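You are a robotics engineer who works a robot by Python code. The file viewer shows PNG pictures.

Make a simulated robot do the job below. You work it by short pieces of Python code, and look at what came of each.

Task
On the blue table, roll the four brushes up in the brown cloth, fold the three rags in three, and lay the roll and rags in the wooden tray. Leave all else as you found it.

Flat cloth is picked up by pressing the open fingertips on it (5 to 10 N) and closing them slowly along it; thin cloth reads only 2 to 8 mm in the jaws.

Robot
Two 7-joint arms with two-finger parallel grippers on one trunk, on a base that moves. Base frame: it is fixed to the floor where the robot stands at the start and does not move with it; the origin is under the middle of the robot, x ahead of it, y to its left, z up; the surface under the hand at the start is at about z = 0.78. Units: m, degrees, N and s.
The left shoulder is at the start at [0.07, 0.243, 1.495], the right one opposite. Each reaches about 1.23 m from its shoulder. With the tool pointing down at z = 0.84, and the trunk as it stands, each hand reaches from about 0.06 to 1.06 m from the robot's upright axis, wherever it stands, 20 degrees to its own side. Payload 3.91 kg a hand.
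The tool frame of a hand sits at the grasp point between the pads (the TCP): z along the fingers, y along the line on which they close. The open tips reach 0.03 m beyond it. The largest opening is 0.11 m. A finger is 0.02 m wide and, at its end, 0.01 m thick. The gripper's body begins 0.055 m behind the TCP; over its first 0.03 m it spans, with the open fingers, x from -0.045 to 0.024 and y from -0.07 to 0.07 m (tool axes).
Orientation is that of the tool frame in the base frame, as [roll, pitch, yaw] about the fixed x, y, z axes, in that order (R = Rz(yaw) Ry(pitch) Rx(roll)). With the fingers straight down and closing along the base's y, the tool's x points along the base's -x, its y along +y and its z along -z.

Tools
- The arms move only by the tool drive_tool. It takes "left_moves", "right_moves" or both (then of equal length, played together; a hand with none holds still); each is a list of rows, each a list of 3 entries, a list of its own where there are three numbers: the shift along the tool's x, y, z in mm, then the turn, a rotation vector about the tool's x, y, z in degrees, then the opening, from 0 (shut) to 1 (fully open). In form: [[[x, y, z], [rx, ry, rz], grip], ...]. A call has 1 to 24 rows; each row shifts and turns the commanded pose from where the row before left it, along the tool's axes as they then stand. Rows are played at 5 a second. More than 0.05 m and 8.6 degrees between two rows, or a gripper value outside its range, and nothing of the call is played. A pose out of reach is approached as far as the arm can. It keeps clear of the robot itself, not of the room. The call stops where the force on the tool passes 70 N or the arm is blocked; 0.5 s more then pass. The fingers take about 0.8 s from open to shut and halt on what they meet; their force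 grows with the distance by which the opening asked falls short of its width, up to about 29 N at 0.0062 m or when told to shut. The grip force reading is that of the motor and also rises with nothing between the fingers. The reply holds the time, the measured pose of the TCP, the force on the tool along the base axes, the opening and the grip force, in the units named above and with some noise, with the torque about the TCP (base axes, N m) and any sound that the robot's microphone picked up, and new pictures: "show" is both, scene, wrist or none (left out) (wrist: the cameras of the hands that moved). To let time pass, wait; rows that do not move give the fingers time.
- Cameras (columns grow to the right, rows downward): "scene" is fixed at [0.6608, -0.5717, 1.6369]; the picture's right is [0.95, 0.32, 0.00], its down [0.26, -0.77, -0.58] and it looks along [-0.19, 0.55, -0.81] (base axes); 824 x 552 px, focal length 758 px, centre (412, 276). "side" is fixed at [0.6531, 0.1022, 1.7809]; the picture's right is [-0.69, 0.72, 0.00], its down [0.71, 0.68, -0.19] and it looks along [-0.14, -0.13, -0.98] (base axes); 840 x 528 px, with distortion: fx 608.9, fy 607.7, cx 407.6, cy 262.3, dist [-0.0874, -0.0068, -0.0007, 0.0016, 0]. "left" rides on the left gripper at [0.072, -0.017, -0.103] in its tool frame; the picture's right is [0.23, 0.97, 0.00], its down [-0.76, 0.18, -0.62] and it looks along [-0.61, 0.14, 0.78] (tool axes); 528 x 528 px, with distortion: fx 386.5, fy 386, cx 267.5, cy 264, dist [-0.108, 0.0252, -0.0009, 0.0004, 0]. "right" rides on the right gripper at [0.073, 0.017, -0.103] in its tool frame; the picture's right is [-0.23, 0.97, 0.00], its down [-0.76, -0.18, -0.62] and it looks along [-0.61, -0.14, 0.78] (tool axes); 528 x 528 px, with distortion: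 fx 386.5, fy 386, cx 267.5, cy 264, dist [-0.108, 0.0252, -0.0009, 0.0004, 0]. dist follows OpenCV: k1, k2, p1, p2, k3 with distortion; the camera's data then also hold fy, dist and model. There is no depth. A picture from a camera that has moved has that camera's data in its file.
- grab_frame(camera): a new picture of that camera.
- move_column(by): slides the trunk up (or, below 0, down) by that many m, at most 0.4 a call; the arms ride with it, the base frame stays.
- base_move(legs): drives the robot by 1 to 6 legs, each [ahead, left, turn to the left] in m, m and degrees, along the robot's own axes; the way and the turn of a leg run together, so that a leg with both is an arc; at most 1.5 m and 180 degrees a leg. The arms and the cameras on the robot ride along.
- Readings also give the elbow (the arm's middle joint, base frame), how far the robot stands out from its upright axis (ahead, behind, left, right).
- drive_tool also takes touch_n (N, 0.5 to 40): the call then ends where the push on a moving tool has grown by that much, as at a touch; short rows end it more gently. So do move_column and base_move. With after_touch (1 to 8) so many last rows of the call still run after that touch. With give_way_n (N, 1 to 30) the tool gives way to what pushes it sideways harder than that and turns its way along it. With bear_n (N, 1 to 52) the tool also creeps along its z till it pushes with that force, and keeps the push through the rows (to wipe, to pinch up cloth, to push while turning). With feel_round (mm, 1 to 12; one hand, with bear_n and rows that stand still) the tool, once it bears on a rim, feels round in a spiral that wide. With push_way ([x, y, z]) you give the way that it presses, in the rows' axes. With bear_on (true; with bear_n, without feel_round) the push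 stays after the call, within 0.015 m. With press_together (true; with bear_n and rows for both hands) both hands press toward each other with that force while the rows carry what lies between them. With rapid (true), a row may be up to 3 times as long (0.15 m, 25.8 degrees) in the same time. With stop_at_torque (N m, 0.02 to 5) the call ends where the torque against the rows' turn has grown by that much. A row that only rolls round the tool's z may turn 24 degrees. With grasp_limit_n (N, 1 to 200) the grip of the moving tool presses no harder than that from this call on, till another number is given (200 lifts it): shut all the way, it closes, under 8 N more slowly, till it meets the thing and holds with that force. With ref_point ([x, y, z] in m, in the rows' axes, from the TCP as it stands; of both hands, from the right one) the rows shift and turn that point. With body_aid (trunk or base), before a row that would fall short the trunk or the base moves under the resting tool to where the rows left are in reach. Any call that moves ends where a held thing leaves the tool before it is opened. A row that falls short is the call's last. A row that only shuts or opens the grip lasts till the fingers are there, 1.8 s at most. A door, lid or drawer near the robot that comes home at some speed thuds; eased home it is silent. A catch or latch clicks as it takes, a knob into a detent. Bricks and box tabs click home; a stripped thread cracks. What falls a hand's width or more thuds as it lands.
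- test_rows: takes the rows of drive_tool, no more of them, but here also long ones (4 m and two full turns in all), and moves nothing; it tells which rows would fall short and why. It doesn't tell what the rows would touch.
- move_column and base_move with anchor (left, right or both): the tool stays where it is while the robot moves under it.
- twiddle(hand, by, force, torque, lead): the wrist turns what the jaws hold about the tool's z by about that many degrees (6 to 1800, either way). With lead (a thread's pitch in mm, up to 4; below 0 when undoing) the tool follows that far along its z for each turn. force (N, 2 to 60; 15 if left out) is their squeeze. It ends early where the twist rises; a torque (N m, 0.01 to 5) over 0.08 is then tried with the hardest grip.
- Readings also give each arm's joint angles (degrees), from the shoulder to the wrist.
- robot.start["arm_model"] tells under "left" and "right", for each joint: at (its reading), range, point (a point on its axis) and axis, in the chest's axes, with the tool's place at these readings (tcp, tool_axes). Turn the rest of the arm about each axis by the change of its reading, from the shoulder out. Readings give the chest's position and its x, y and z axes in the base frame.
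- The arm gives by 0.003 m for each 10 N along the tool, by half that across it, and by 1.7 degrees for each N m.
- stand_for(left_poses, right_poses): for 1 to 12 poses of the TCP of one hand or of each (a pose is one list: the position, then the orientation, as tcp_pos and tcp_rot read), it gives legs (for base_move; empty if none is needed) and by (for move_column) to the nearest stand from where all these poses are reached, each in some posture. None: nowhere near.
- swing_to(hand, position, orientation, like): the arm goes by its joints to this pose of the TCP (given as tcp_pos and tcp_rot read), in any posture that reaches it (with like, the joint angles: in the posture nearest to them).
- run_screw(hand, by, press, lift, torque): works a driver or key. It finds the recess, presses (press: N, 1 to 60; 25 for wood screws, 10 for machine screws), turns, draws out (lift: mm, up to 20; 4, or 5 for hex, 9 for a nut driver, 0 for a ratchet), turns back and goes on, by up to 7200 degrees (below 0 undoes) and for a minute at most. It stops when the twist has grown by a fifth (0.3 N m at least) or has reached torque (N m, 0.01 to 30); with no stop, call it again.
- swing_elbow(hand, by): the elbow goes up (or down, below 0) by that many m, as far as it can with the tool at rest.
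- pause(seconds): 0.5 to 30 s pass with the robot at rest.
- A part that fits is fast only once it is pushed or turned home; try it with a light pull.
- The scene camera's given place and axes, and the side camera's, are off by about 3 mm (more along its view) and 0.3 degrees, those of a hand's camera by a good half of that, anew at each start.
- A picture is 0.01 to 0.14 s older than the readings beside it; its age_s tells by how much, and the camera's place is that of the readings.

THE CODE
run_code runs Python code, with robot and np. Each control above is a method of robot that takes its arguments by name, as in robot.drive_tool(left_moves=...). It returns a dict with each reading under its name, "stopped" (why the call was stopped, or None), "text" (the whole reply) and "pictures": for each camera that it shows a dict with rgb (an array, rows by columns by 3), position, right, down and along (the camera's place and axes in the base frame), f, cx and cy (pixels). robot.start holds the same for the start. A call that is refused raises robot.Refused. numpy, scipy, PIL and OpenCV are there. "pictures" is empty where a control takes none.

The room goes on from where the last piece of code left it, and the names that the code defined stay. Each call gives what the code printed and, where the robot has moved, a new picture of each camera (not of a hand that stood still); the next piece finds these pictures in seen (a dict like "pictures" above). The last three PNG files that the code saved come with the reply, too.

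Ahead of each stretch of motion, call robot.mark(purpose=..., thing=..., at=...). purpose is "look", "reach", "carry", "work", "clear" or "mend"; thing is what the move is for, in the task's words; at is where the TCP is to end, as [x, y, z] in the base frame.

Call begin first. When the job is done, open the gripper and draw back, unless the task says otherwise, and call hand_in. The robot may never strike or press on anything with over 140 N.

Request:
begin()

```text
The code runs in /workdir/runs/start0.
time: 0.0
left_tcp_pos: [0.5966, 0.2336, 0.9819]
left_tcp_rot: [180.0, -0.1, -180.0]
left_contact_force: [0.0, 0.0, 0.0]
left_moment: [0.0, 0.0, 0.0]
left_grip_width: 0.11
left_grasp_force: 0.0
left_joint angles: [25.1, 45.9, -48.0, 117.1, 48.7, -96.0, 52.3]
left_elbow: [0.261, 0.612, 1.147]
right_tcp_pos: [0.7979, -0.3887, 0.9826]
right_tcp_rot: [-179.9, -0.2, -180.0]
right_contact_force: [0.0, 0.0, 0.0]
right_moment: [0.0, 0.0, 0.0]
right_grip_width: 0.11
right_grasp_force: 0.2
right_joint angles: [30.2, 37.3, -30.2, 88.3, 45.3, -98.5, 22.7]
right_elbow: [0.3201, -0.556, 1.13]
trunk travel left (down, up): [-0.94, 0.0]
robot x, y, heading: [-0.0024, 0.0017, -0.1]
stands out: [0.85, 0.27, 0.71, 0.65]
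chest position: [0.0119, -0.0003, 1.4943]
chest axes: [[1.0, 0.0, -0.008], [0.0, 1.0, 0.0002], [0.008, -0.0002, 1.0]]
at 0 s; pictures: scene, right, left, side
```

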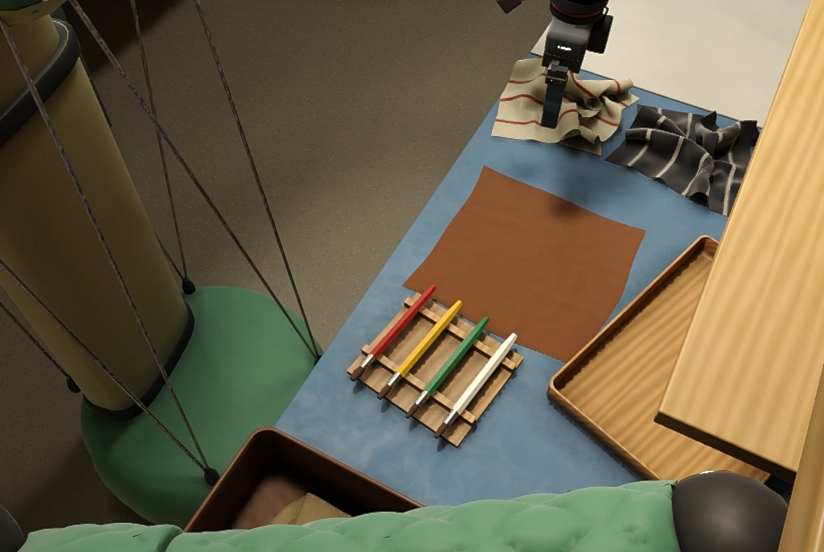

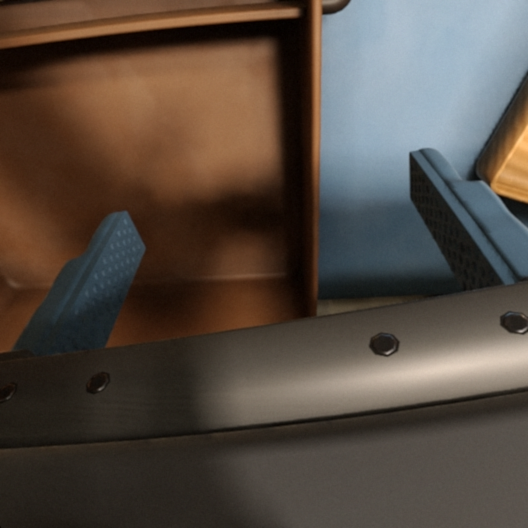

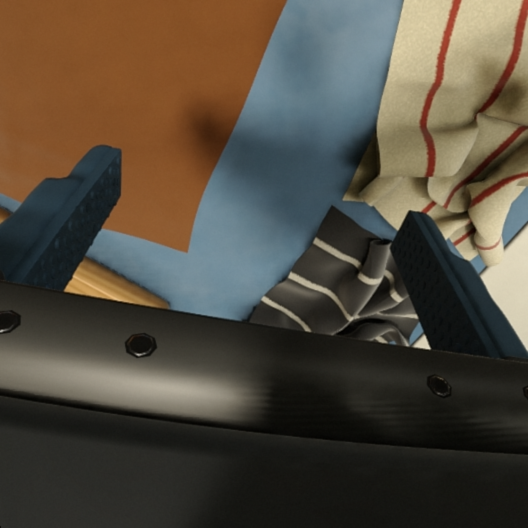

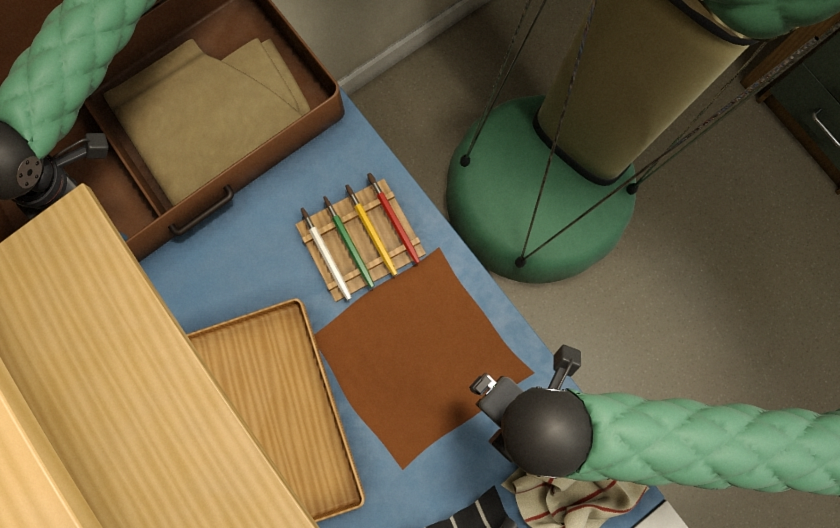

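```python
import numpy as np, cv2
from PIL import Image
print(robot.start.keys())
for k,v in robot.start['pictures'].items():
    print(k, {a:(b if a!='rgb' else b.shape) for a,b in v.items()})
print(robot.start['arm_model'])
print(robot.start['text'])
for k in ['scene','side']:
    im=robot.start['pictures'][k]['rgb']
    Image.fromarray(im).resize((im.shape[1]*2,im.shape[0]*2),Image.LANCZOS).save(f'{k}0.png')
```

```text
dict_keys(['stopped', 'text', 'time', 'left_tcp_pos', 'left_tcp_rot', 'left_contact_force', 'left_moment', 'left_grip_width', 'left_grasp_force', 'left_joint angles', 'left_elbow', 'right_tcp_pos', 'right_tcp_rot', 'right_contact_force', 'right_moment', 'right_grip_width', 'right_grasp_force', 'right_joint angles', 'right_elbow', 'trunk travel left (down, up)', 'robot x, y, heading', 'stands out', 'chest position', 'chest axes', 'pictures', 'arm_model'])
scene {'position': array([ 0.6608, -0.5717,  1.6369]), 'right': array([0.9469, 0.3215, 0.    ]), 'down': array([ 0.2618, -0.771 , -0.5805]), 'along': array([-0.1866,  0.5497, -0.8143]), 'f': 758.3, 'cx': 412.0, 'cy': 276.0, 'age_s': 0.033, 'rgb': (552, 824, 3)}
right {'position': array([ 0.7256, -0.3712,  1.0855]), 'right': array([ 0.2286,  0.9735, -0.0021]), 'down': array([ 0.7627, -0.1778,  0.6218]), 'along': array([ 0.605 , -0.1438, -0.7831]), 'f': 386.5, 'cx': 267.5, 'cy': 264.0, 'fy': 386.0, 'dist': array([-0.108 ,  0.0252, -0.0009,  0.0004,  0.    ]), 'model': 'radial', 'age_s': 0.045, 'rgb': (528, 528, 3)}
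left {'position': array([0.5251, 0.2165, 1.0845]), 'right': array([-2.267e-01,  9.739e-01,  4.000e-04]), 'down': array([0.7623, 0.1773, 0.6225]), 'along': array([ 0.6063,  0.1414, -0.7826]), 'f': 386.5, 'cx': 267.5, 'cy': 264.0, 'fy': 386.0, 'dist': array([-0.108 ,  0.0252, -0.0009,  0.0004,  0.    ]), 'model': 'radial', 'age_s': 0.028, 'rgb': (528, 528, 3)}
side {'position': array([0.6531, 0.1022, 1.7809]), 'right': array([-0.6893,  0.7244,  0.    ]), 'down': array([ 0.7111,  0.6767, -0.1908]), 'along': array([-0.1382, -0.1315, -0.9816]), 'f': 608.9, 'cx': 407.6, 'cy': 262.3, 'fy': 607.7, 'dist': array([-0.0874, -0.0068, -0.0007,  0.0016,  0.    ]), 'model': 'radial', 'age_s': 0.03, 'rgb': (528, 840, 3)}
{'left': {'at': [25.1, 45.9, -47.96, 117.06, 48.74, -96.04, 52.32], 'range': [[-66.0, 170.0], [-23.0, 147.0], [-147.0, 147.0], [2.0, 144.0], [-164.0, 164.0], [-115.0, 115.0], [-172.0, 172.0]], 'point': [[0.0581, 0.1562, 0.0012], [0.0581, 0.2428, 0.0012], [0.1068, 0.3593, -0.1007], [0.2514, 0.6119, -0.3456], [0.3723, 0.5012, -0.3513], [0.5781, 0.2341, -0.3124], [0.5789, 0.234, -0.3674]], 'axis': [[0.0, -1.0, 0.0002], [0.9022, 0.0001, 0.4314], [-0.3002, -0.718, 0.628], [-0.4625, -0.4662, -0.7541], [-0.6064, 0.7869, -0.1145], [-0.7913, -0.6114, -0.0111], [-0.0145, 0.0006, 0.9999]], 'slides': [False, False, False, False, False, False, False], 'tcp': [0.5809, 0.234, -0.5024], 'tool_axes': [[-0.9999, -0.0001, -0.0145], [-0.0001, 1.0, -0.0006], [0.0145, -0.0006, -0.9999]]}, 'right': {'at': [30.23, 37.32, -30.16, 88.29, 45.35, -98.48, 22.7], 'range': [[-66.0, 170.0], [-23.0, 147.0], [-147.0, 147.0], [2.0, 144.0], [-164.0, 164.0], [-115.0, 115.0], [-172.0, 172.0]], 'point': [[0.0581, -0.1556, 0.0012], [0.0581, -0.2422, 0.0013], [0.1239, -0.3406, -0.1097], [0.3109, -0.5553, -0.3619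], [0.4705, -0.5173, -0.3621], [0.7796, -0.3879, -0.3083], [0.7803, -0.388, -0.3632]], 'axis': [[0.0, -1.0, 0.0002], [-0.86, -0.0001, -0.5103], [0.4058, -0.6064, -0.6838], [0.1646, -0.6874, 0.7073], [0.9107, 0.3814, 0.1587], [0.3852, -0.9228, 0.0071], [0.0132, -0.0022, -0.9999]], 'slides': [False, False, False, False, False, False, False], 'tcp': [0.7821, -0.3883, -0.4982], 'tool_axes': [[-0.9999, 0.0008, -0.0132], [0.0008, 1.0, -0.0022], [0.0132, -0.0022, -0.9999]]}}
time: 0.0
left_tcp_pos: [0.5966, 0.2336, 0.9819]
left_tcp_rot: [180.0, -0.1, -180.0]
left_contact_force: [0.0, 0.0, 0.0]
left_moment: [0.0, 0.0, 0.0]
left_grip_width: 0.11
left_grasp_force: 0.0
left_joint angles: [25.1, 45.9, -48.0, 117.1, 48.7, -96.0, 52.3]
left_elbow: [0.261, 0.612, 1.147]
right_tcp_pos: [0.7979, -0.3887, 0.9826]
right_tcp_rot: [-179.9, -0.2, -180.0]
right_contact_force: [0.0, 0.0, 0.0]
right_moment: [0.0, 0.0, 0.0]
right_grip_width: 0.11
right_grasp_force: 0.2
right_joint angles: [30.2, 37.3, -30.2, 88.3, 45.3, -98.5, 22.7]
right_elbow: [0.3201, -0.556, 1.13]
trunk travel left (down, up): [-0.94, 0.0]
robot x, y, heading: [-0.0024, 0.0017, -0.1]
stands out: [0.85, 0.27, 0.71, 0.65]
chest position: [0.0119, -0.0003, 1.4943]
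chest axes: [[1.0, 0.0, -0.008], [0.0, 1.0, 0.0002], [0.008, -0.0002, 1.0]]
at 0 s; pictures: scene0.png, side0.png
```

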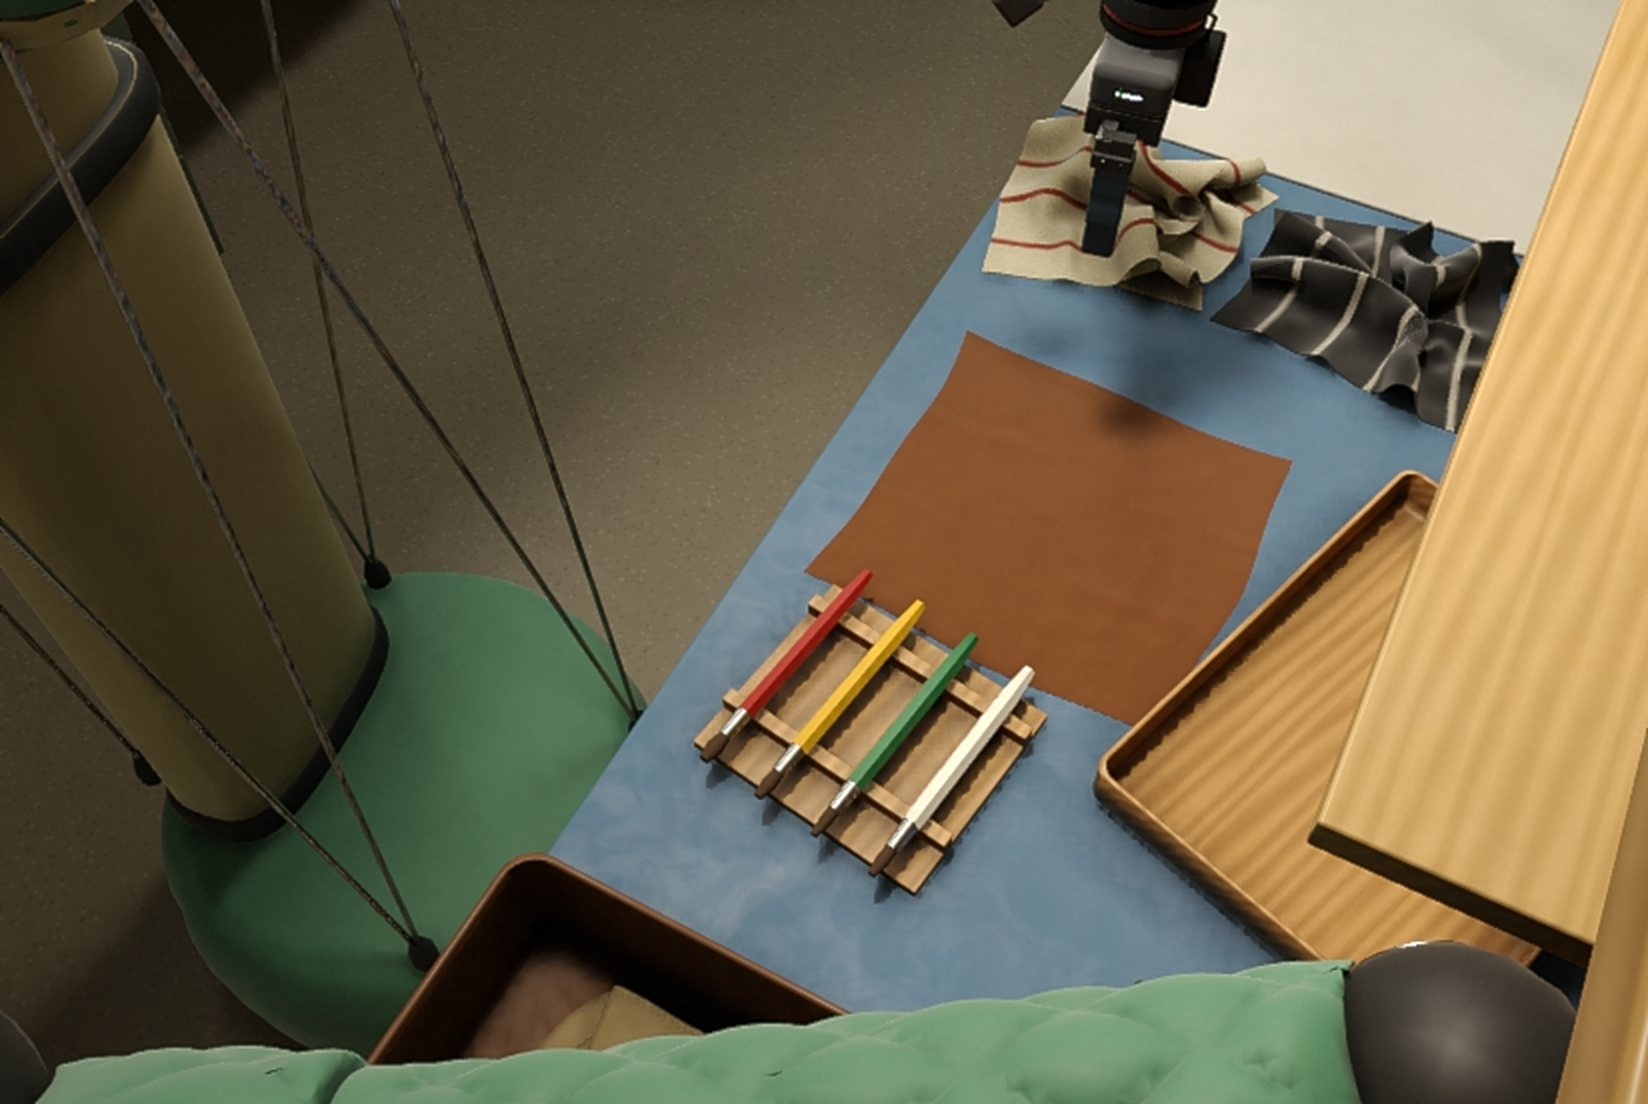

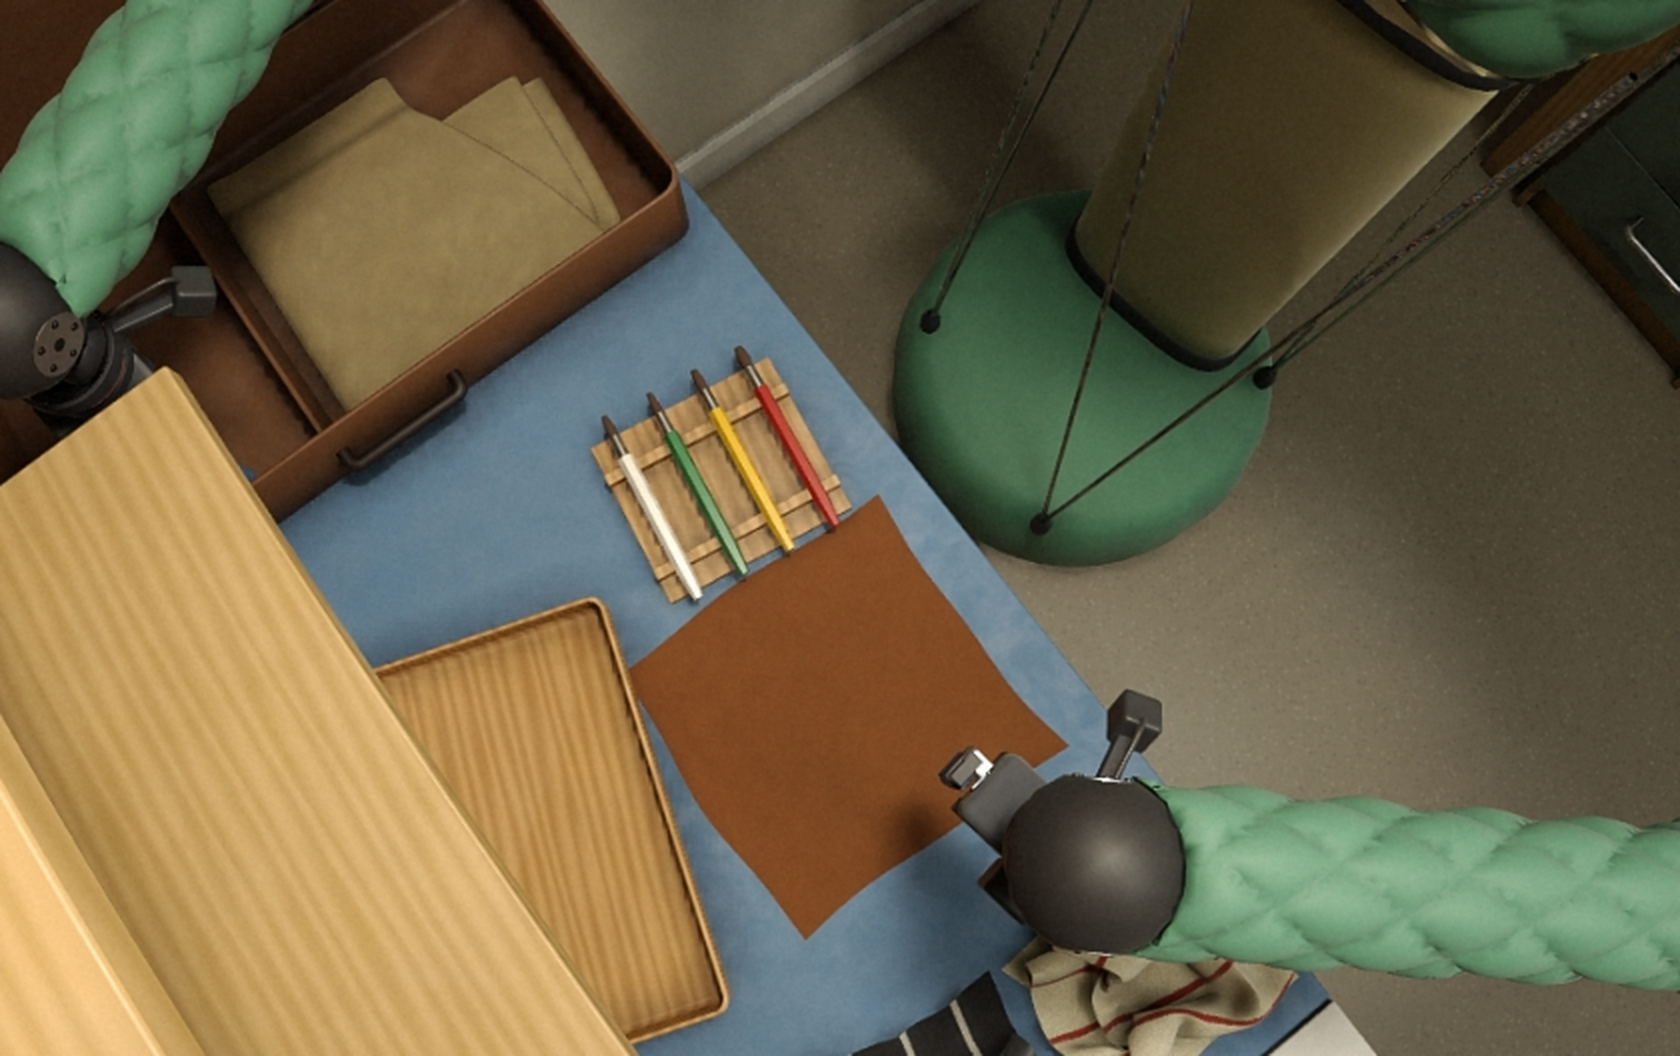

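```python
from scipy.spatial.transform import Rotation as Rot
def camK(c):
    K=np.array([[c['f'],0,c['cx']],[0,c.get('fy',c['f']),c['cy']],[0,0,1.]])
    d=np.array(c.get('dist',np.zeros(5)),float)
    R=np.array([c['right'],c['down'],c['along']],float)
    return K,d,R,np.array(c['position'],float)
def ray(c,u,v):
    K,d,R,p=camK(c)
    q=cv2.undistortPointsIter(np.array([[[u,v]]],float),K,d,None,None,(3,50,1e-9))[0,0]
    r=R.T@np.array([q[0],q[1],1.]); return p,r/np.linalg.norm(r)
def onz(c,u,v,z=0.78):
    p,r=ray(c,u,v); return p+r*(z-p[2])/r[2]
def proj(c,P):
    K,d,R,p=camK(c); P=np.atleast_2d(np.array(P,float))
    Q=(P-p)@R.T
    x=Q[:,0]/Q[:,2]; y=Q[:,1]/Q[:,2]; r2=x*x+y*y
    k=1+d[0]*r2+d[1]*r2**2+d[4]*r2**3
    xd=x*k+2*d[2]*x*y+d[3]*(r2+2*x*x); yd=y*k+d[2]*(r2+2*y*y)+2*d[3]*x*y
    uv=np.stack([K[0,0]*xd+K[0,2],K[1,1]*yd+K[1,2]],1)
    uv[(Q[:,2]<=0.01)|(r2>1.6)]=-1e4
    return uv
def tri(*obs):
    A=np.zeros((3,3));b=np.zeros(3);rs=[]
    for c,u,v in obs:
        p,r=ray(c,u,v);M=np.eye(3)-np.outer(r,r);A+=M;b+=M@p;rs.append((p,M))
    X=np.linalg.solve(A,b)
    return X.round(4),[round(float(np.linalg.norm(M@(X-p))),4) for p,M in rs]
def ortho(c,x0,x1,y0,y1,z=0.78,s=1000,grid=0.05,name=None):
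    # picture: up = +x, left = +y
    H=int(round((x1-x0)*s));W=int(round((y1-y0)*s))
    xs=x1-(np.arange(H)+.5)/s; ys=y1-(np.arange(W)+.5)/s
    X,Y=np.meshgrid(xs,ys,indexing='ij')
    uv=proj(c,np.stack([X.ravel(),Y.ravel(),np.full(X.size,z)],1)).astype(np.float32)
    im=cv2.remap(c['rgb'],uv[:,0].reshape(H,W),uv[:,1].reshape(H,W),cv2.INTER_CUBIC)
    if grid:
        ov=im.copy()
        for x in np.arange(np.ceil(x0/grid-1e-6)*grid,x1+1e-6,grid):
            r=int(round((x1-x)*s)); cv2.line(ov,(0,r),(W,r),(255,255,255),1)
        for y in np.arange(np.ceil(y0/grid-1e-6)*grid,y1+1e-6,grid):
            r=int(round((y1-y)*s)); cv2.line(ov,(r,0),(r,H),(255,255,255),1)
        im=cv2.addWeighted(im,0.75,ov,0.25,0)
        for x in np.arange(np.ceil(x0/grid-1e-6)*grid,x1+1e-6,grid):
            r=int(round((x1-x)*s)); cv2.putText(im,f'{x:.2f}',(2,r-2),0,0.4,(255,255,0),1)
        for y in np.arange(np.ceil(y0/grid-1e-6)*grid,y1+1e-6,grid):
            r=int(round((y1-y)*s)); cv2.putText(im,f'{y:.2f}',(r+2,12),0,0.4,(255,255,0),1)
    if name: Image.fromarray(im).save(name)
    return im
P0=robot.start['pictures']; sc=P0['scene']; sd=P0['side']
pts={'cloth near-right':((804,572),(878,495)),'cloth near-left':((967,330),(1069,746)),'cloth far-left':((1292,461),(806,939)),
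'shelf corner':((1312,826),(166,367)),'tray c1':((1100,775),(598,600)),'tray c2':((1413,473),(726,1008)),
'red end':((868,573),(834,527)),'red tip':((706,758),(740,348)),'white end':((1029,669),(697,598)),'white tip':((876,872),(606,418)),
'yel end':((920,603),(789,550)),'grn end':((973,636),(743,574)),'dark corner':((1211,321),(990,971)),'rack':((916,893),(592,449)),'suitcase':((530,856),(678,180))}
for k,(a,b) in pts.items():
    print(k,tri((sc,(a[0]-.5)/2,(a[1]-.5)/2),(sd,(b[0]-.5)/2,(b[1]-.5)/2)))
ortho(sc,0.2,1.15,-0.6,0.7,name='o1.png');ortho(sd,0.2,1.15,-0.6,0.7,name='o2.png');ortho(P0['left'],0.2,1.15,-0.6,0.7,name='o3.png')
```

```text
cloth near-right (array([ 0.4564, -0.012 ,  0.7779]), [0.0005, 0.0005])
cloth near-left (array([0.5018, 0.244 , 0.7785]), [0.0011, 0.0011])
cloth far-left (array([0.7599, 0.1936, 0.7792]), [0.0006, 0.0006])
shelf corner (array([ 0.7478, -0.3031,  1.1568]), [0.0008, 0.0008])
tray c1 (array([ 0.6825, -0.1137,  0.8046]), [0.0004, 0.0004])
tray c2 (array([0.8371, 0.1823, 0.8101]), [0.0, 0.0])
red end (array([ 0.5048, -0.0168,  0.8049]), [0.0017, 0.0017])
red tip (array([ 0.45  , -0.1798,  0.8041]), [0.0008, 0.0008])
white end (array([ 0.6244, -0.0562,  0.8075]), [0.0011, 0.0011])
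white tip (array([ 0.5714, -0.218 ,  0.805 ]), [0.0012, 0.0012])
yel end (array([ 0.5445, -0.0298,  0.8069]), [0.0014, 0.0014])
grn end (array([ 0.5843, -0.0432,  0.8066]), [0.0015, 0.0015])
dark corner (array([0.6784, 0.3174, 0.7758]), [0.0001, 0.0001])
rack (array([ 0.5964, -0.2141,  0.7839]), [0.0006, 0.0006])
suitcase (array([ 0.397 , -0.2977,  0.8713]), [0.002, 0.002])
at 0 s; pictures: o1.png, o2.png, o3.png
```

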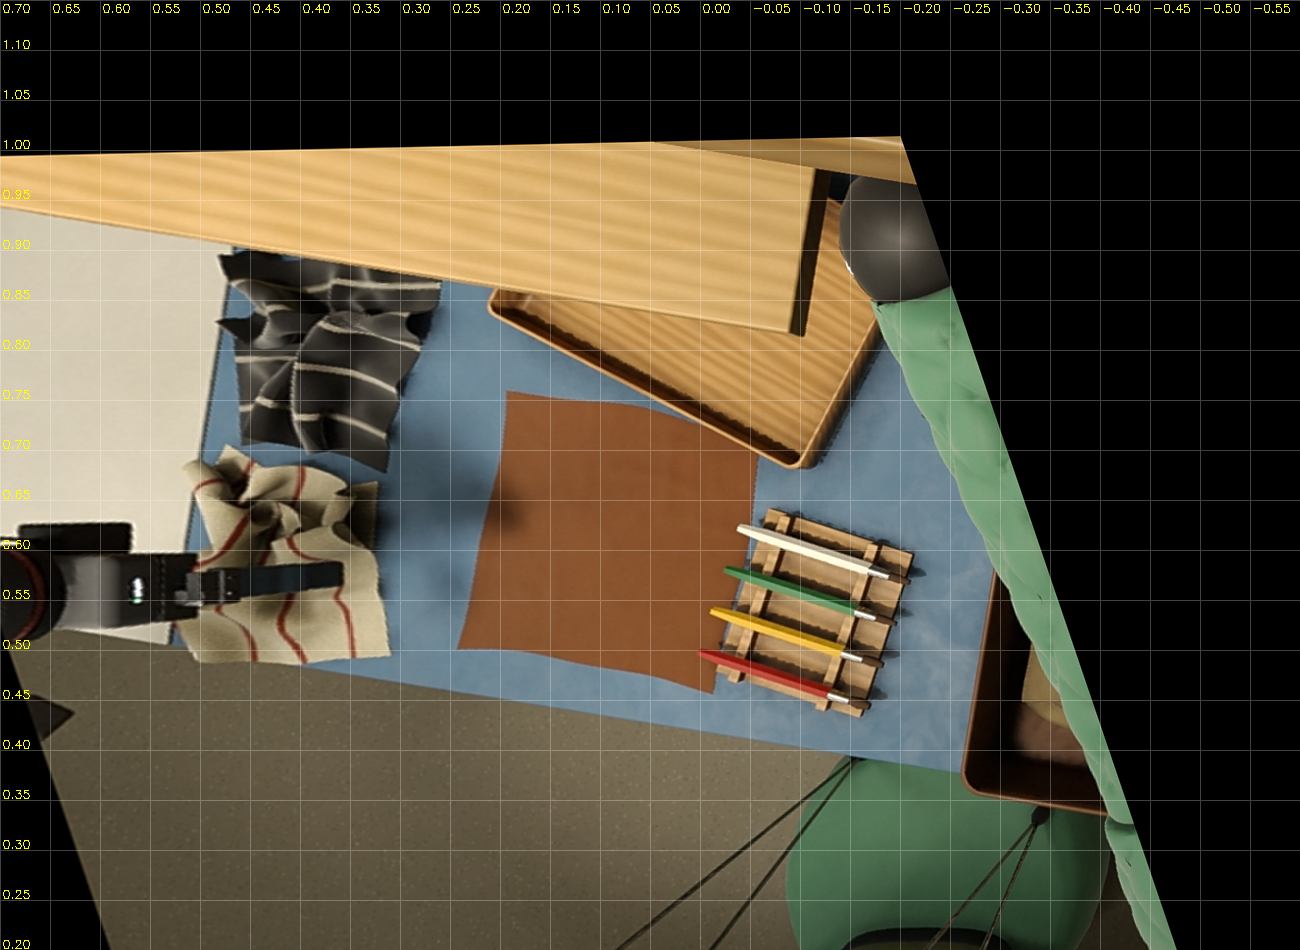

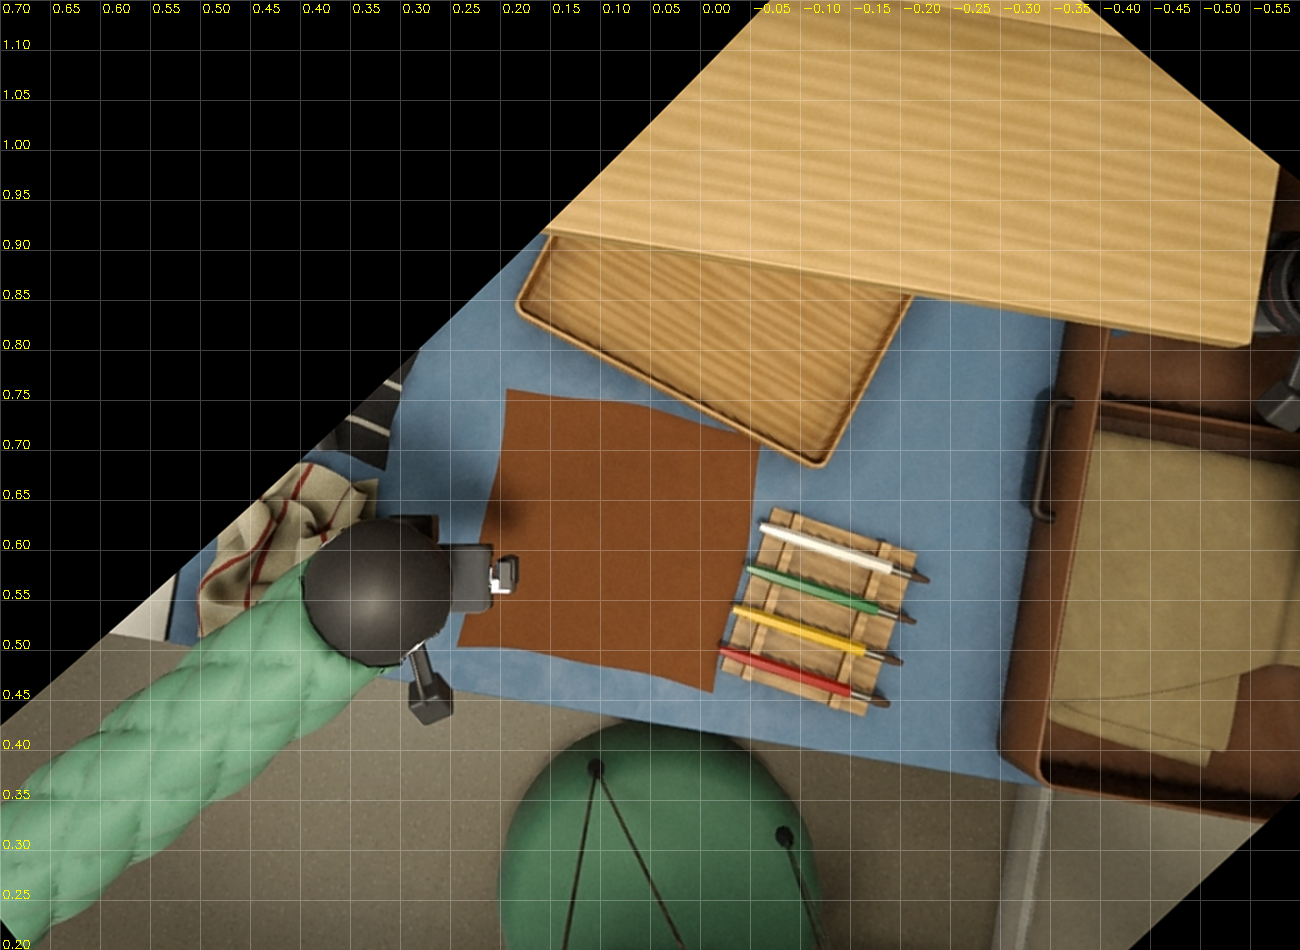

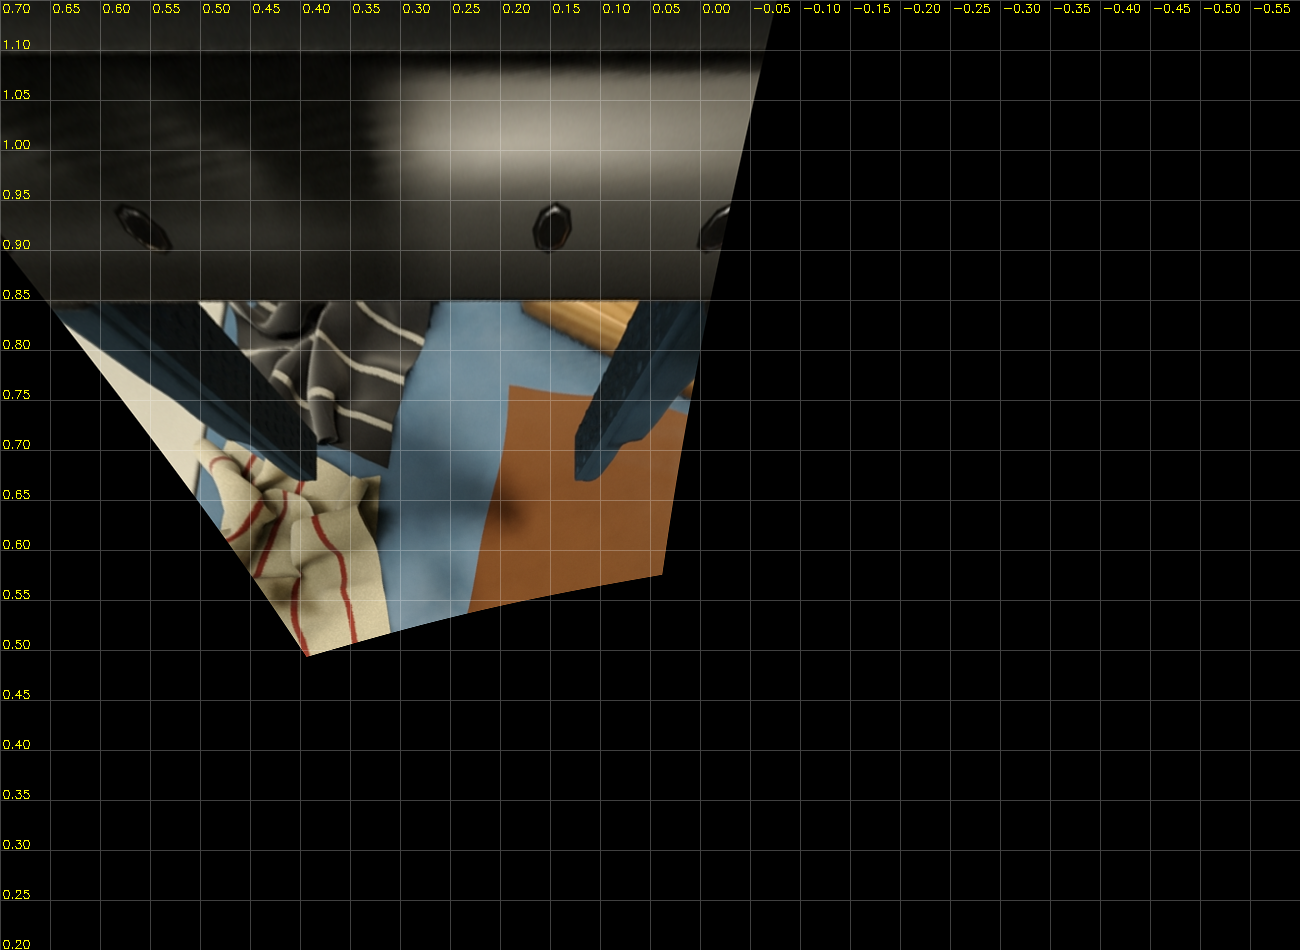

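```python
import time
t=time.time()
r=robot.grab_frame(camera='side'); print(r.keys(), r['text'], time.time()-t)
def grab(cam,n=3):
    ims=[]
    for i in range(n):
        c=robot.grab_frame(camera=cam)['pictures'][cam]; ims.append(c['rgb'].astype(float))
    c=dict(c); c['rgb']=np.clip(np.mean(ims,0)+.5,0,255).astype(np.uint8); return c
def crop(c,u0,v0,u1,v1,k=4,name=None,gam=1.0):
    im=c['rgb'][v0:v1,u0:u1]
    if gam!=1: im=(255*(im/255.)**gam).astype(np.uint8)
    im=cv2.resize(im,None,fx=k,fy=k,interpolation=cv2.INTER_CUBIC)
    if name: Image.fromarray(im).save(name)
    return im
sc=grab('scene',4); sd=grab('side',4)
print(time.time()-t)
crop(sc,330,260,560,460,5,'a.png'); crop(sc,470,30,780,240,5,'b.png',0.7); crop(sd,280,160,460,320,6,'c.png')
```

```text
dict_keys(['stopped', 'text', 'taken', 'pictures']) taken 1.4624271392822266
6.868464708328247
at 0 s; pictures: a.png, b.png, c.png
```

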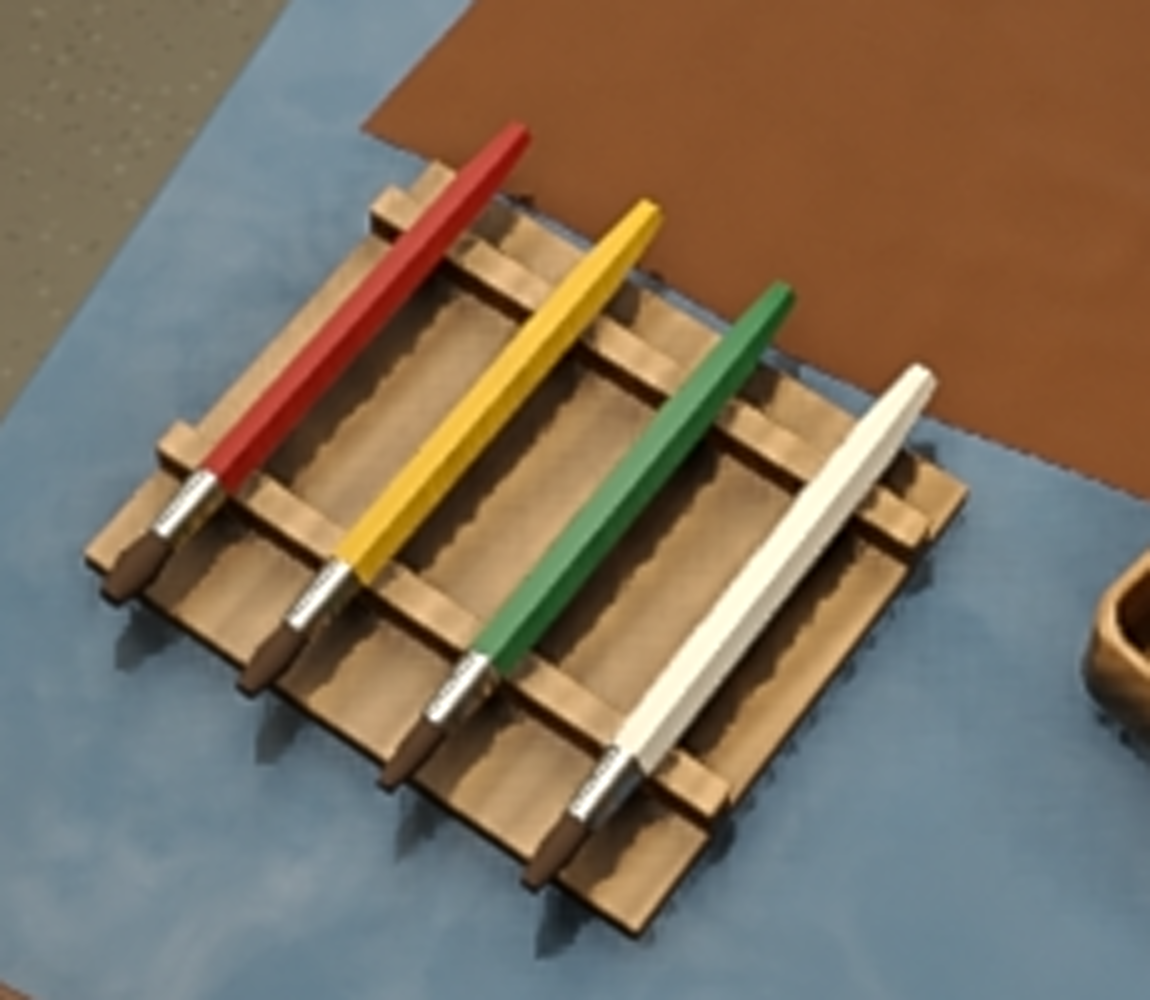

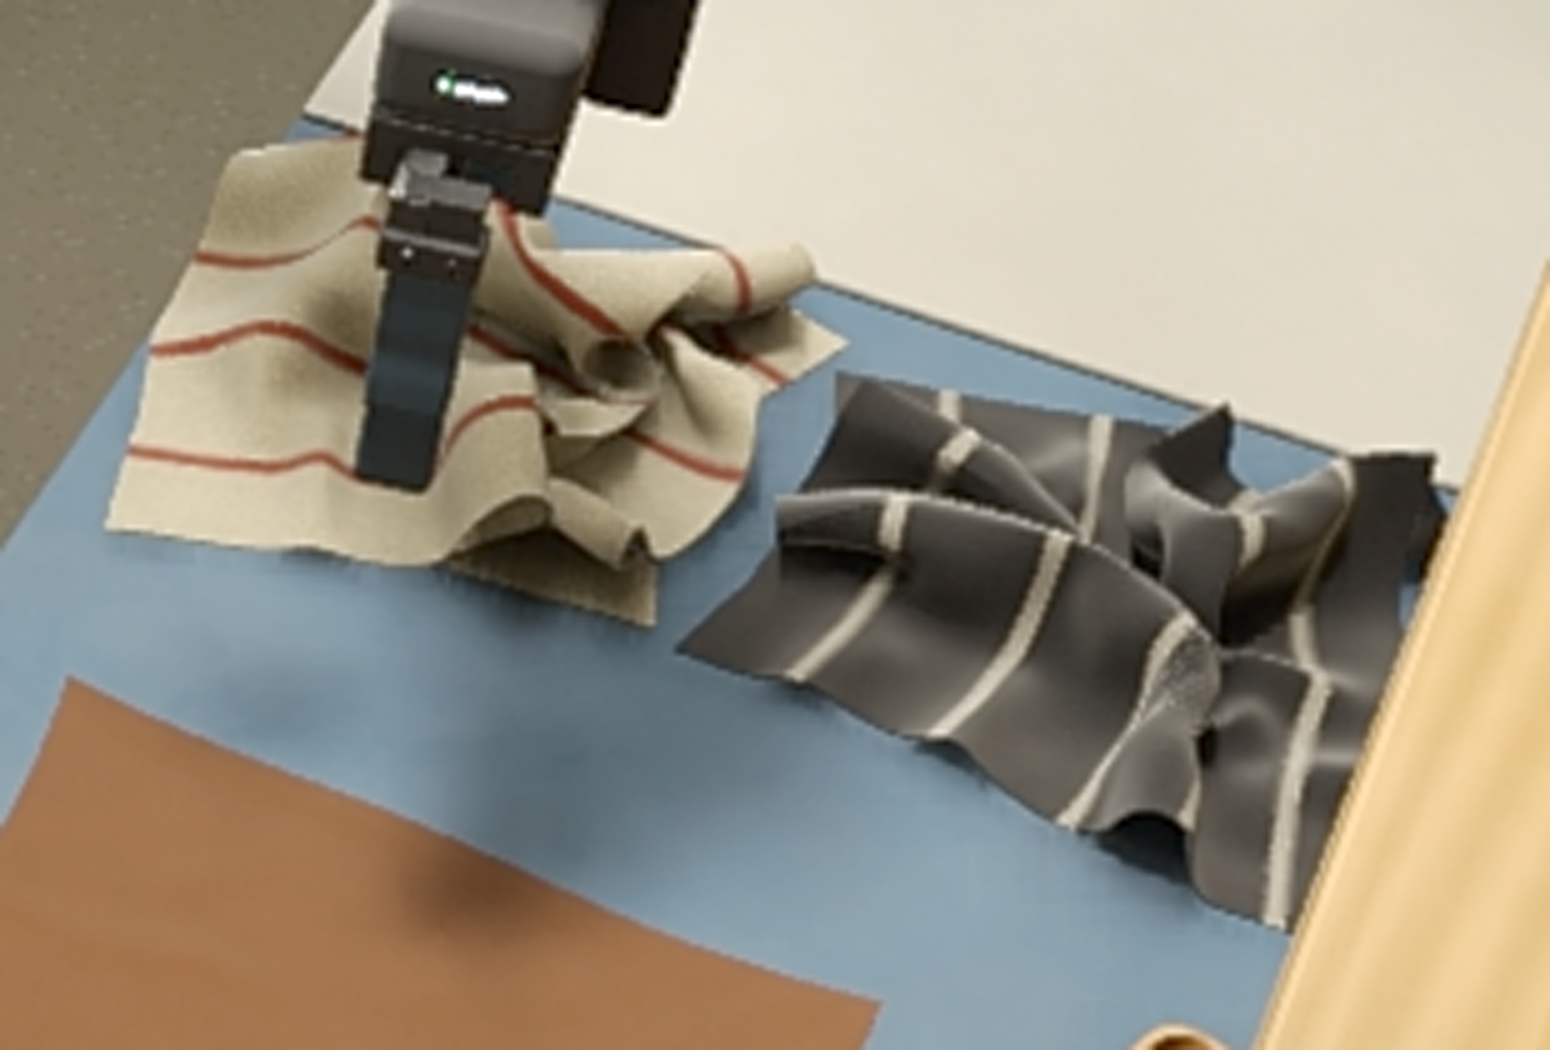

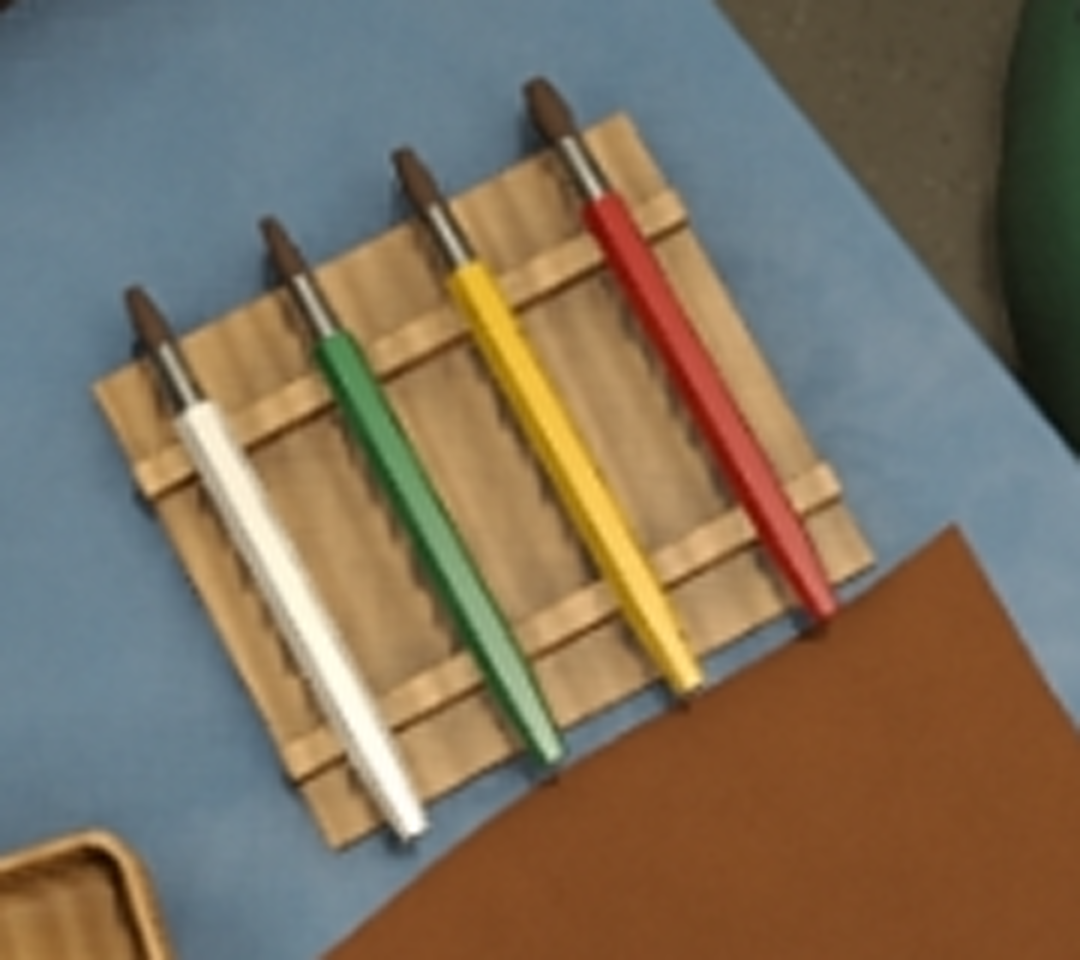

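```python
# brush ends from enlarged crops
def A(u,v): return (sc,330+(u+.5)/5-.5,260+(v+.5)/5-.5)
def C(u,v): return (sd,280+(u+.5)/6-.5,160+(v+.5)/6-.5)
br={'red':((520,130),(826,615),(219,484),(603,203),(112,598),(536,80)),
'yel':((652,206),(690,688),(352,571),(468,270),(248,690),(402,150)),
'grn':((785,288),(553,759),(491,663),(336,340),(388,785),(269,218)),
'wht':((926,372),(414,831),(634,762),(197,410),(535,884),(133,288))}
BR={}
for k,v in br.items():
    e=[tri(A(*v[i]),C(*v[i+1])) for i in (0,2,4)]
    d=e[0][0]-e[1][0]
    print(k,e,np.degrees(np.arctan2(d[0],d[1])).round(1),np.linalg.norm(e[0][0]-e[2][0]).round(4))
    BR[k]=[x[0] for x in e]
print('rail top',tri(A(712,795),C(145,478)),'base',tri(A(640,930),C(96,388)))

# ---- motion helpers
from scipy.interpolate import CubicSpline, PchipInterpolator
ST={'r':robot.start}
def Rrpy(rpy): return Rot.from_euler('xyz',rpy,degrees=True)
def pose(h):
    r=ST['r']; return np.array(r[h+'_tcp_pos'],float),Rrpy(r[h+'_tcp_rot'])
def Rdown(yaw): return Rot.from_euler('xyz',[180,0,yaw],degrees=True)
def Rax(ax,deg): ax=np.array(ax,float); return Rot.from_rotvec(ax/np.linalg.norm(ax)*np.radians(deg))
GR={'left':1.0,'right':1.0}
CMD={h:pose(h) for h in ('left','right')}
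def dense(h,wps,start=None,n=400,kind='pchip'):
    p0,R0=start if start is not None else CMD[h]
    P=[p0];Rs=[R0];G=[GR[h]]
    for w in wps:
        P.append(np.array(w[0],float) if w[0] is not None else P[-1]); Rs.append(w[1] if len(w)>1 and w[1] is not None else Rs[-1]); G.append(w[2]/0.11 if len(w)>2 and w[2] is not None else G[-1])
    return np.array(P),Rs,np.array(G)
def plan(W,step=0.035,ang=7.0,gstep=0.25,ease=True,kind='pchip',nmin=1,start=None):
    # W: {hand:[(pos,R,opening_m),...]} equal lengths; returns absolute samples
    D={h:dense(h,w,start=(start or {}).get(h)) for h,w in W.items()}
    m=len(next(iter(W.values())))
    seg=np.zeros(m)
    for h,(P,Rs,G) in D.items():
        for i in range(m):
            seg[i]=max(seg[i],np.linalg.norm(P[i+1]-P[i])/step,np.degrees((Rs[i].inv()*Rs[i+1]).magnitude())/ang,abs(G[i+1]-G[i])/gstep,1e-3)
    T=np.r_[0,np.cumsum(seg)]
    N=max(nmin,int(np.ceil(T[-1]+(1.5 if ease else 0)-1e-6)))
    while True:
        if ease and N>=4:
            w=np.ones(N); w[0]=0.55; w[-1]=0.35; w[-2]=0.75
        else: w=np.ones(N)
        ts=np.cumsum(w)/w.sum()*T[-1]
        out={};ok=True
        for h,(P,Rs,G) in D.items():
            Rm=Rs[len(Rs)//2]
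            RV=np.array([(R*Rm.inv()).as_rotvec() for R in Rs])
            if kind=='lin' or m==1:
                f=lambda Y: np.stack([np.interp(ts,T,Y[:,j]) for j in range(Y.shape[1])],1)
            else: f=lambda Y: PchipInterpolator(T,Y)(ts)
            p=f(P);rv=f(RV);g=np.interp(ts,T,G)
            S=[(p[i],Rot.from_rotvec(rv[i])*Rm,float(np.clip(g[i],0,1))) for i in range(N)]
            pp,RR=P[0],Rs[0]
            for q,R,_ in S:
                if np.linalg.norm(q-pp)>0.049 or np.degrees((RR.inv()*R).magnitude())>8.4: ok=False
                pp,RR=q,R
            out[h]=S
        if ok: return out
        N+=1
def torows(S,start):
    pp,RR=start;rows=[]
    for q,R,g in S:
        rows.append([[round(float(x),2) for x in RR.inv().apply(q-pp)*1000],[round(float(x),3) for x in np.degrees((RR.inv()*R).as_rotvec())],round(g,4)])
        pp,RR=q,R
    return rows
def test(out,start=None):
    N=len(next(iter(out.values())))
    idx=sorted(set(np.linspace(0,N-1,min(N,24)).round().astype(int)))
    kw={h+'_moves':torows([S[i] for i in idx],(start or {}).get(h,CMD[h])) for h,S in out.items()}
    r=robot.test_rows(**kw); print(r['text']); return r
def brief(r,hs=('left','right')):
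    print('t',r.get('time'),'stopped:',r['stopped'])
    for h in hs:
        print(' ',h,'pos',r[h+'_tcp_pos'],'rot',r[h+'_tcp_rot'],'F',r[h+'_contact_force'],'w',r[h+'_grip_width'],'gf',r[h+'_grasp_force'],'elb',r[h+'_elbow'],'q',r[h+'_joint angles'])
    known=('time','left_','right_','trunk','robot x','stands','chest')
    for l in r['text'].split('\n'):
        if l.strip() and not l.startswith(known): print('  >',l)
def play(out,quiet=False,**kw):
    N=len(next(iter(out.values()))); k=int(np.ceil(N/24)); cuts=np.linspace(0,N,k+1).round().astype(int)
    for a,b in zip(cuts[:-1],cuts[1:]):
        rows={h+'_moves':torows(S[a:b],CMD[h]) for h,S in out.items()}
        r=robot.drive_tool(**rows,**kw); ST['r']=r
        bad=False
        for h,S in out.items():
            CMD[h]=(S[b-1][0],S[b-1][1]); GR[h]=S[b-1][2]
            p,R=pose(h); e=p-CMD[h][0]; ea=np.degrees((R.inv()*CMD[h][1]).magnitude())
            if not quiet: print('  err',h,(e*1000).round(1),round(ea,2))
            if r['stopped'] or 'bear_n' in kw or np.linalg.norm(e)>0.008 or ea>3: 
                CMD[h]=(p,R)
                if 'bear_n' not in kw: bad=True
        if r['stopped'] or bad: break
    if not quiet or r['stopped']: brief(r,tuple(out.keys()))
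    return r
ZT=0.778
yawc=-10.4; S_=np.array([np.cos(np.radians(yawc)),np.sin(np.radians(yawc)),0]); A_=np.array([-S_[1],S_[0],0]); Z_=np.array([0,0,1.])
OC=np.array([0.4795,0.116,ZT])
def cl(s,a,z=0): return OC+s*S_+a*A_+z*Z_
def icl(p): d=np.array(p)-OC; return np.array([d@S_,d@A_,d[2]]).round(4)
for p in [(0.4564,-0.012,ZT),(0.5018,0.244,ZT),(0.7599,0.1936,ZT)]: print(icl(p))
def gp(k): 
    d=BR[k][1]-BR[k][0]; d[2]=0; d/=np.linalg.norm(d); return BR[k][0]+0.08*d
Rb=Rdown(270-18.5); RL=Rdown(90+yawc); RR_=Rdown(270+yawc)
g=gp('red')
o=plan({'right':[((0.66,-0.365,0.975),Rdown(186),0.1),((0.53,-0.2,0.94),Rdown(228),0.06),((g[0],g[1],0.868),Rb,0.034)],
        'left':[((0.575,0.28,0.97),Rdown(150),0.09),((0.545,0.325,0.95),Rdown(105),0.06),((0.535,0.335,0.935),RL,0.045)]},step=0.04,ang=7.5)
print(len(o['right'])); test(o)
```

```text
red [(array([ 0.5039, -0.0172,  0.8071]), [0.001, 0.001]), (array([ 0.4632, -0.1428,  0.8051]), [0.0009, 0.0009]), (array([ 0.45  , -0.1815,  0.8056]), [0.0006, 0.0006])] 18.0 0.1729
yel [(array([ 0.5442, -0.0298,  0.8081]), [0.0008, 0.0008]), (array([ 0.5032, -0.156 ,  0.8067]), [0.0009, 0.0009]), (array([ 0.4904, -0.1942,  0.8059]), [0.0004, 0.0004])] 18.0 0.173
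grn [(array([ 0.5838, -0.0431,  0.808 ]), [0.0007, 0.0007]), (array([ 0.543 , -0.1686,  0.8061]), [0.0012, 0.0012]), (array([ 0.5304, -0.2071,  0.8063]), [0.0006, 0.0006])] 18.0 0.1725
wht [(array([ 0.6242, -0.0564,  0.8087]), [0.0002, 0.0002]), (array([ 0.5835, -0.1824,  0.806 ]), [0.0011, 0.0011]), (array([ 0.571 , -0.22  ,  0.8069]), [0.0008, 0.0008])] 17.9 0.172
rail top (array([ 0.6048, -0.1813,  0.7988]), [0.0007, 0.0007]) base (array([ 0.5964, -0.2139,  0.7852]), [0.0003, 0.0003])
[ 0.0004 -0.1301  0.    ]
[-0.0012  0.1299  0.    ]
[0.2618 0.1269 0.    ]
15
every row is in reach
at 0 s; pictures: scene, side
```

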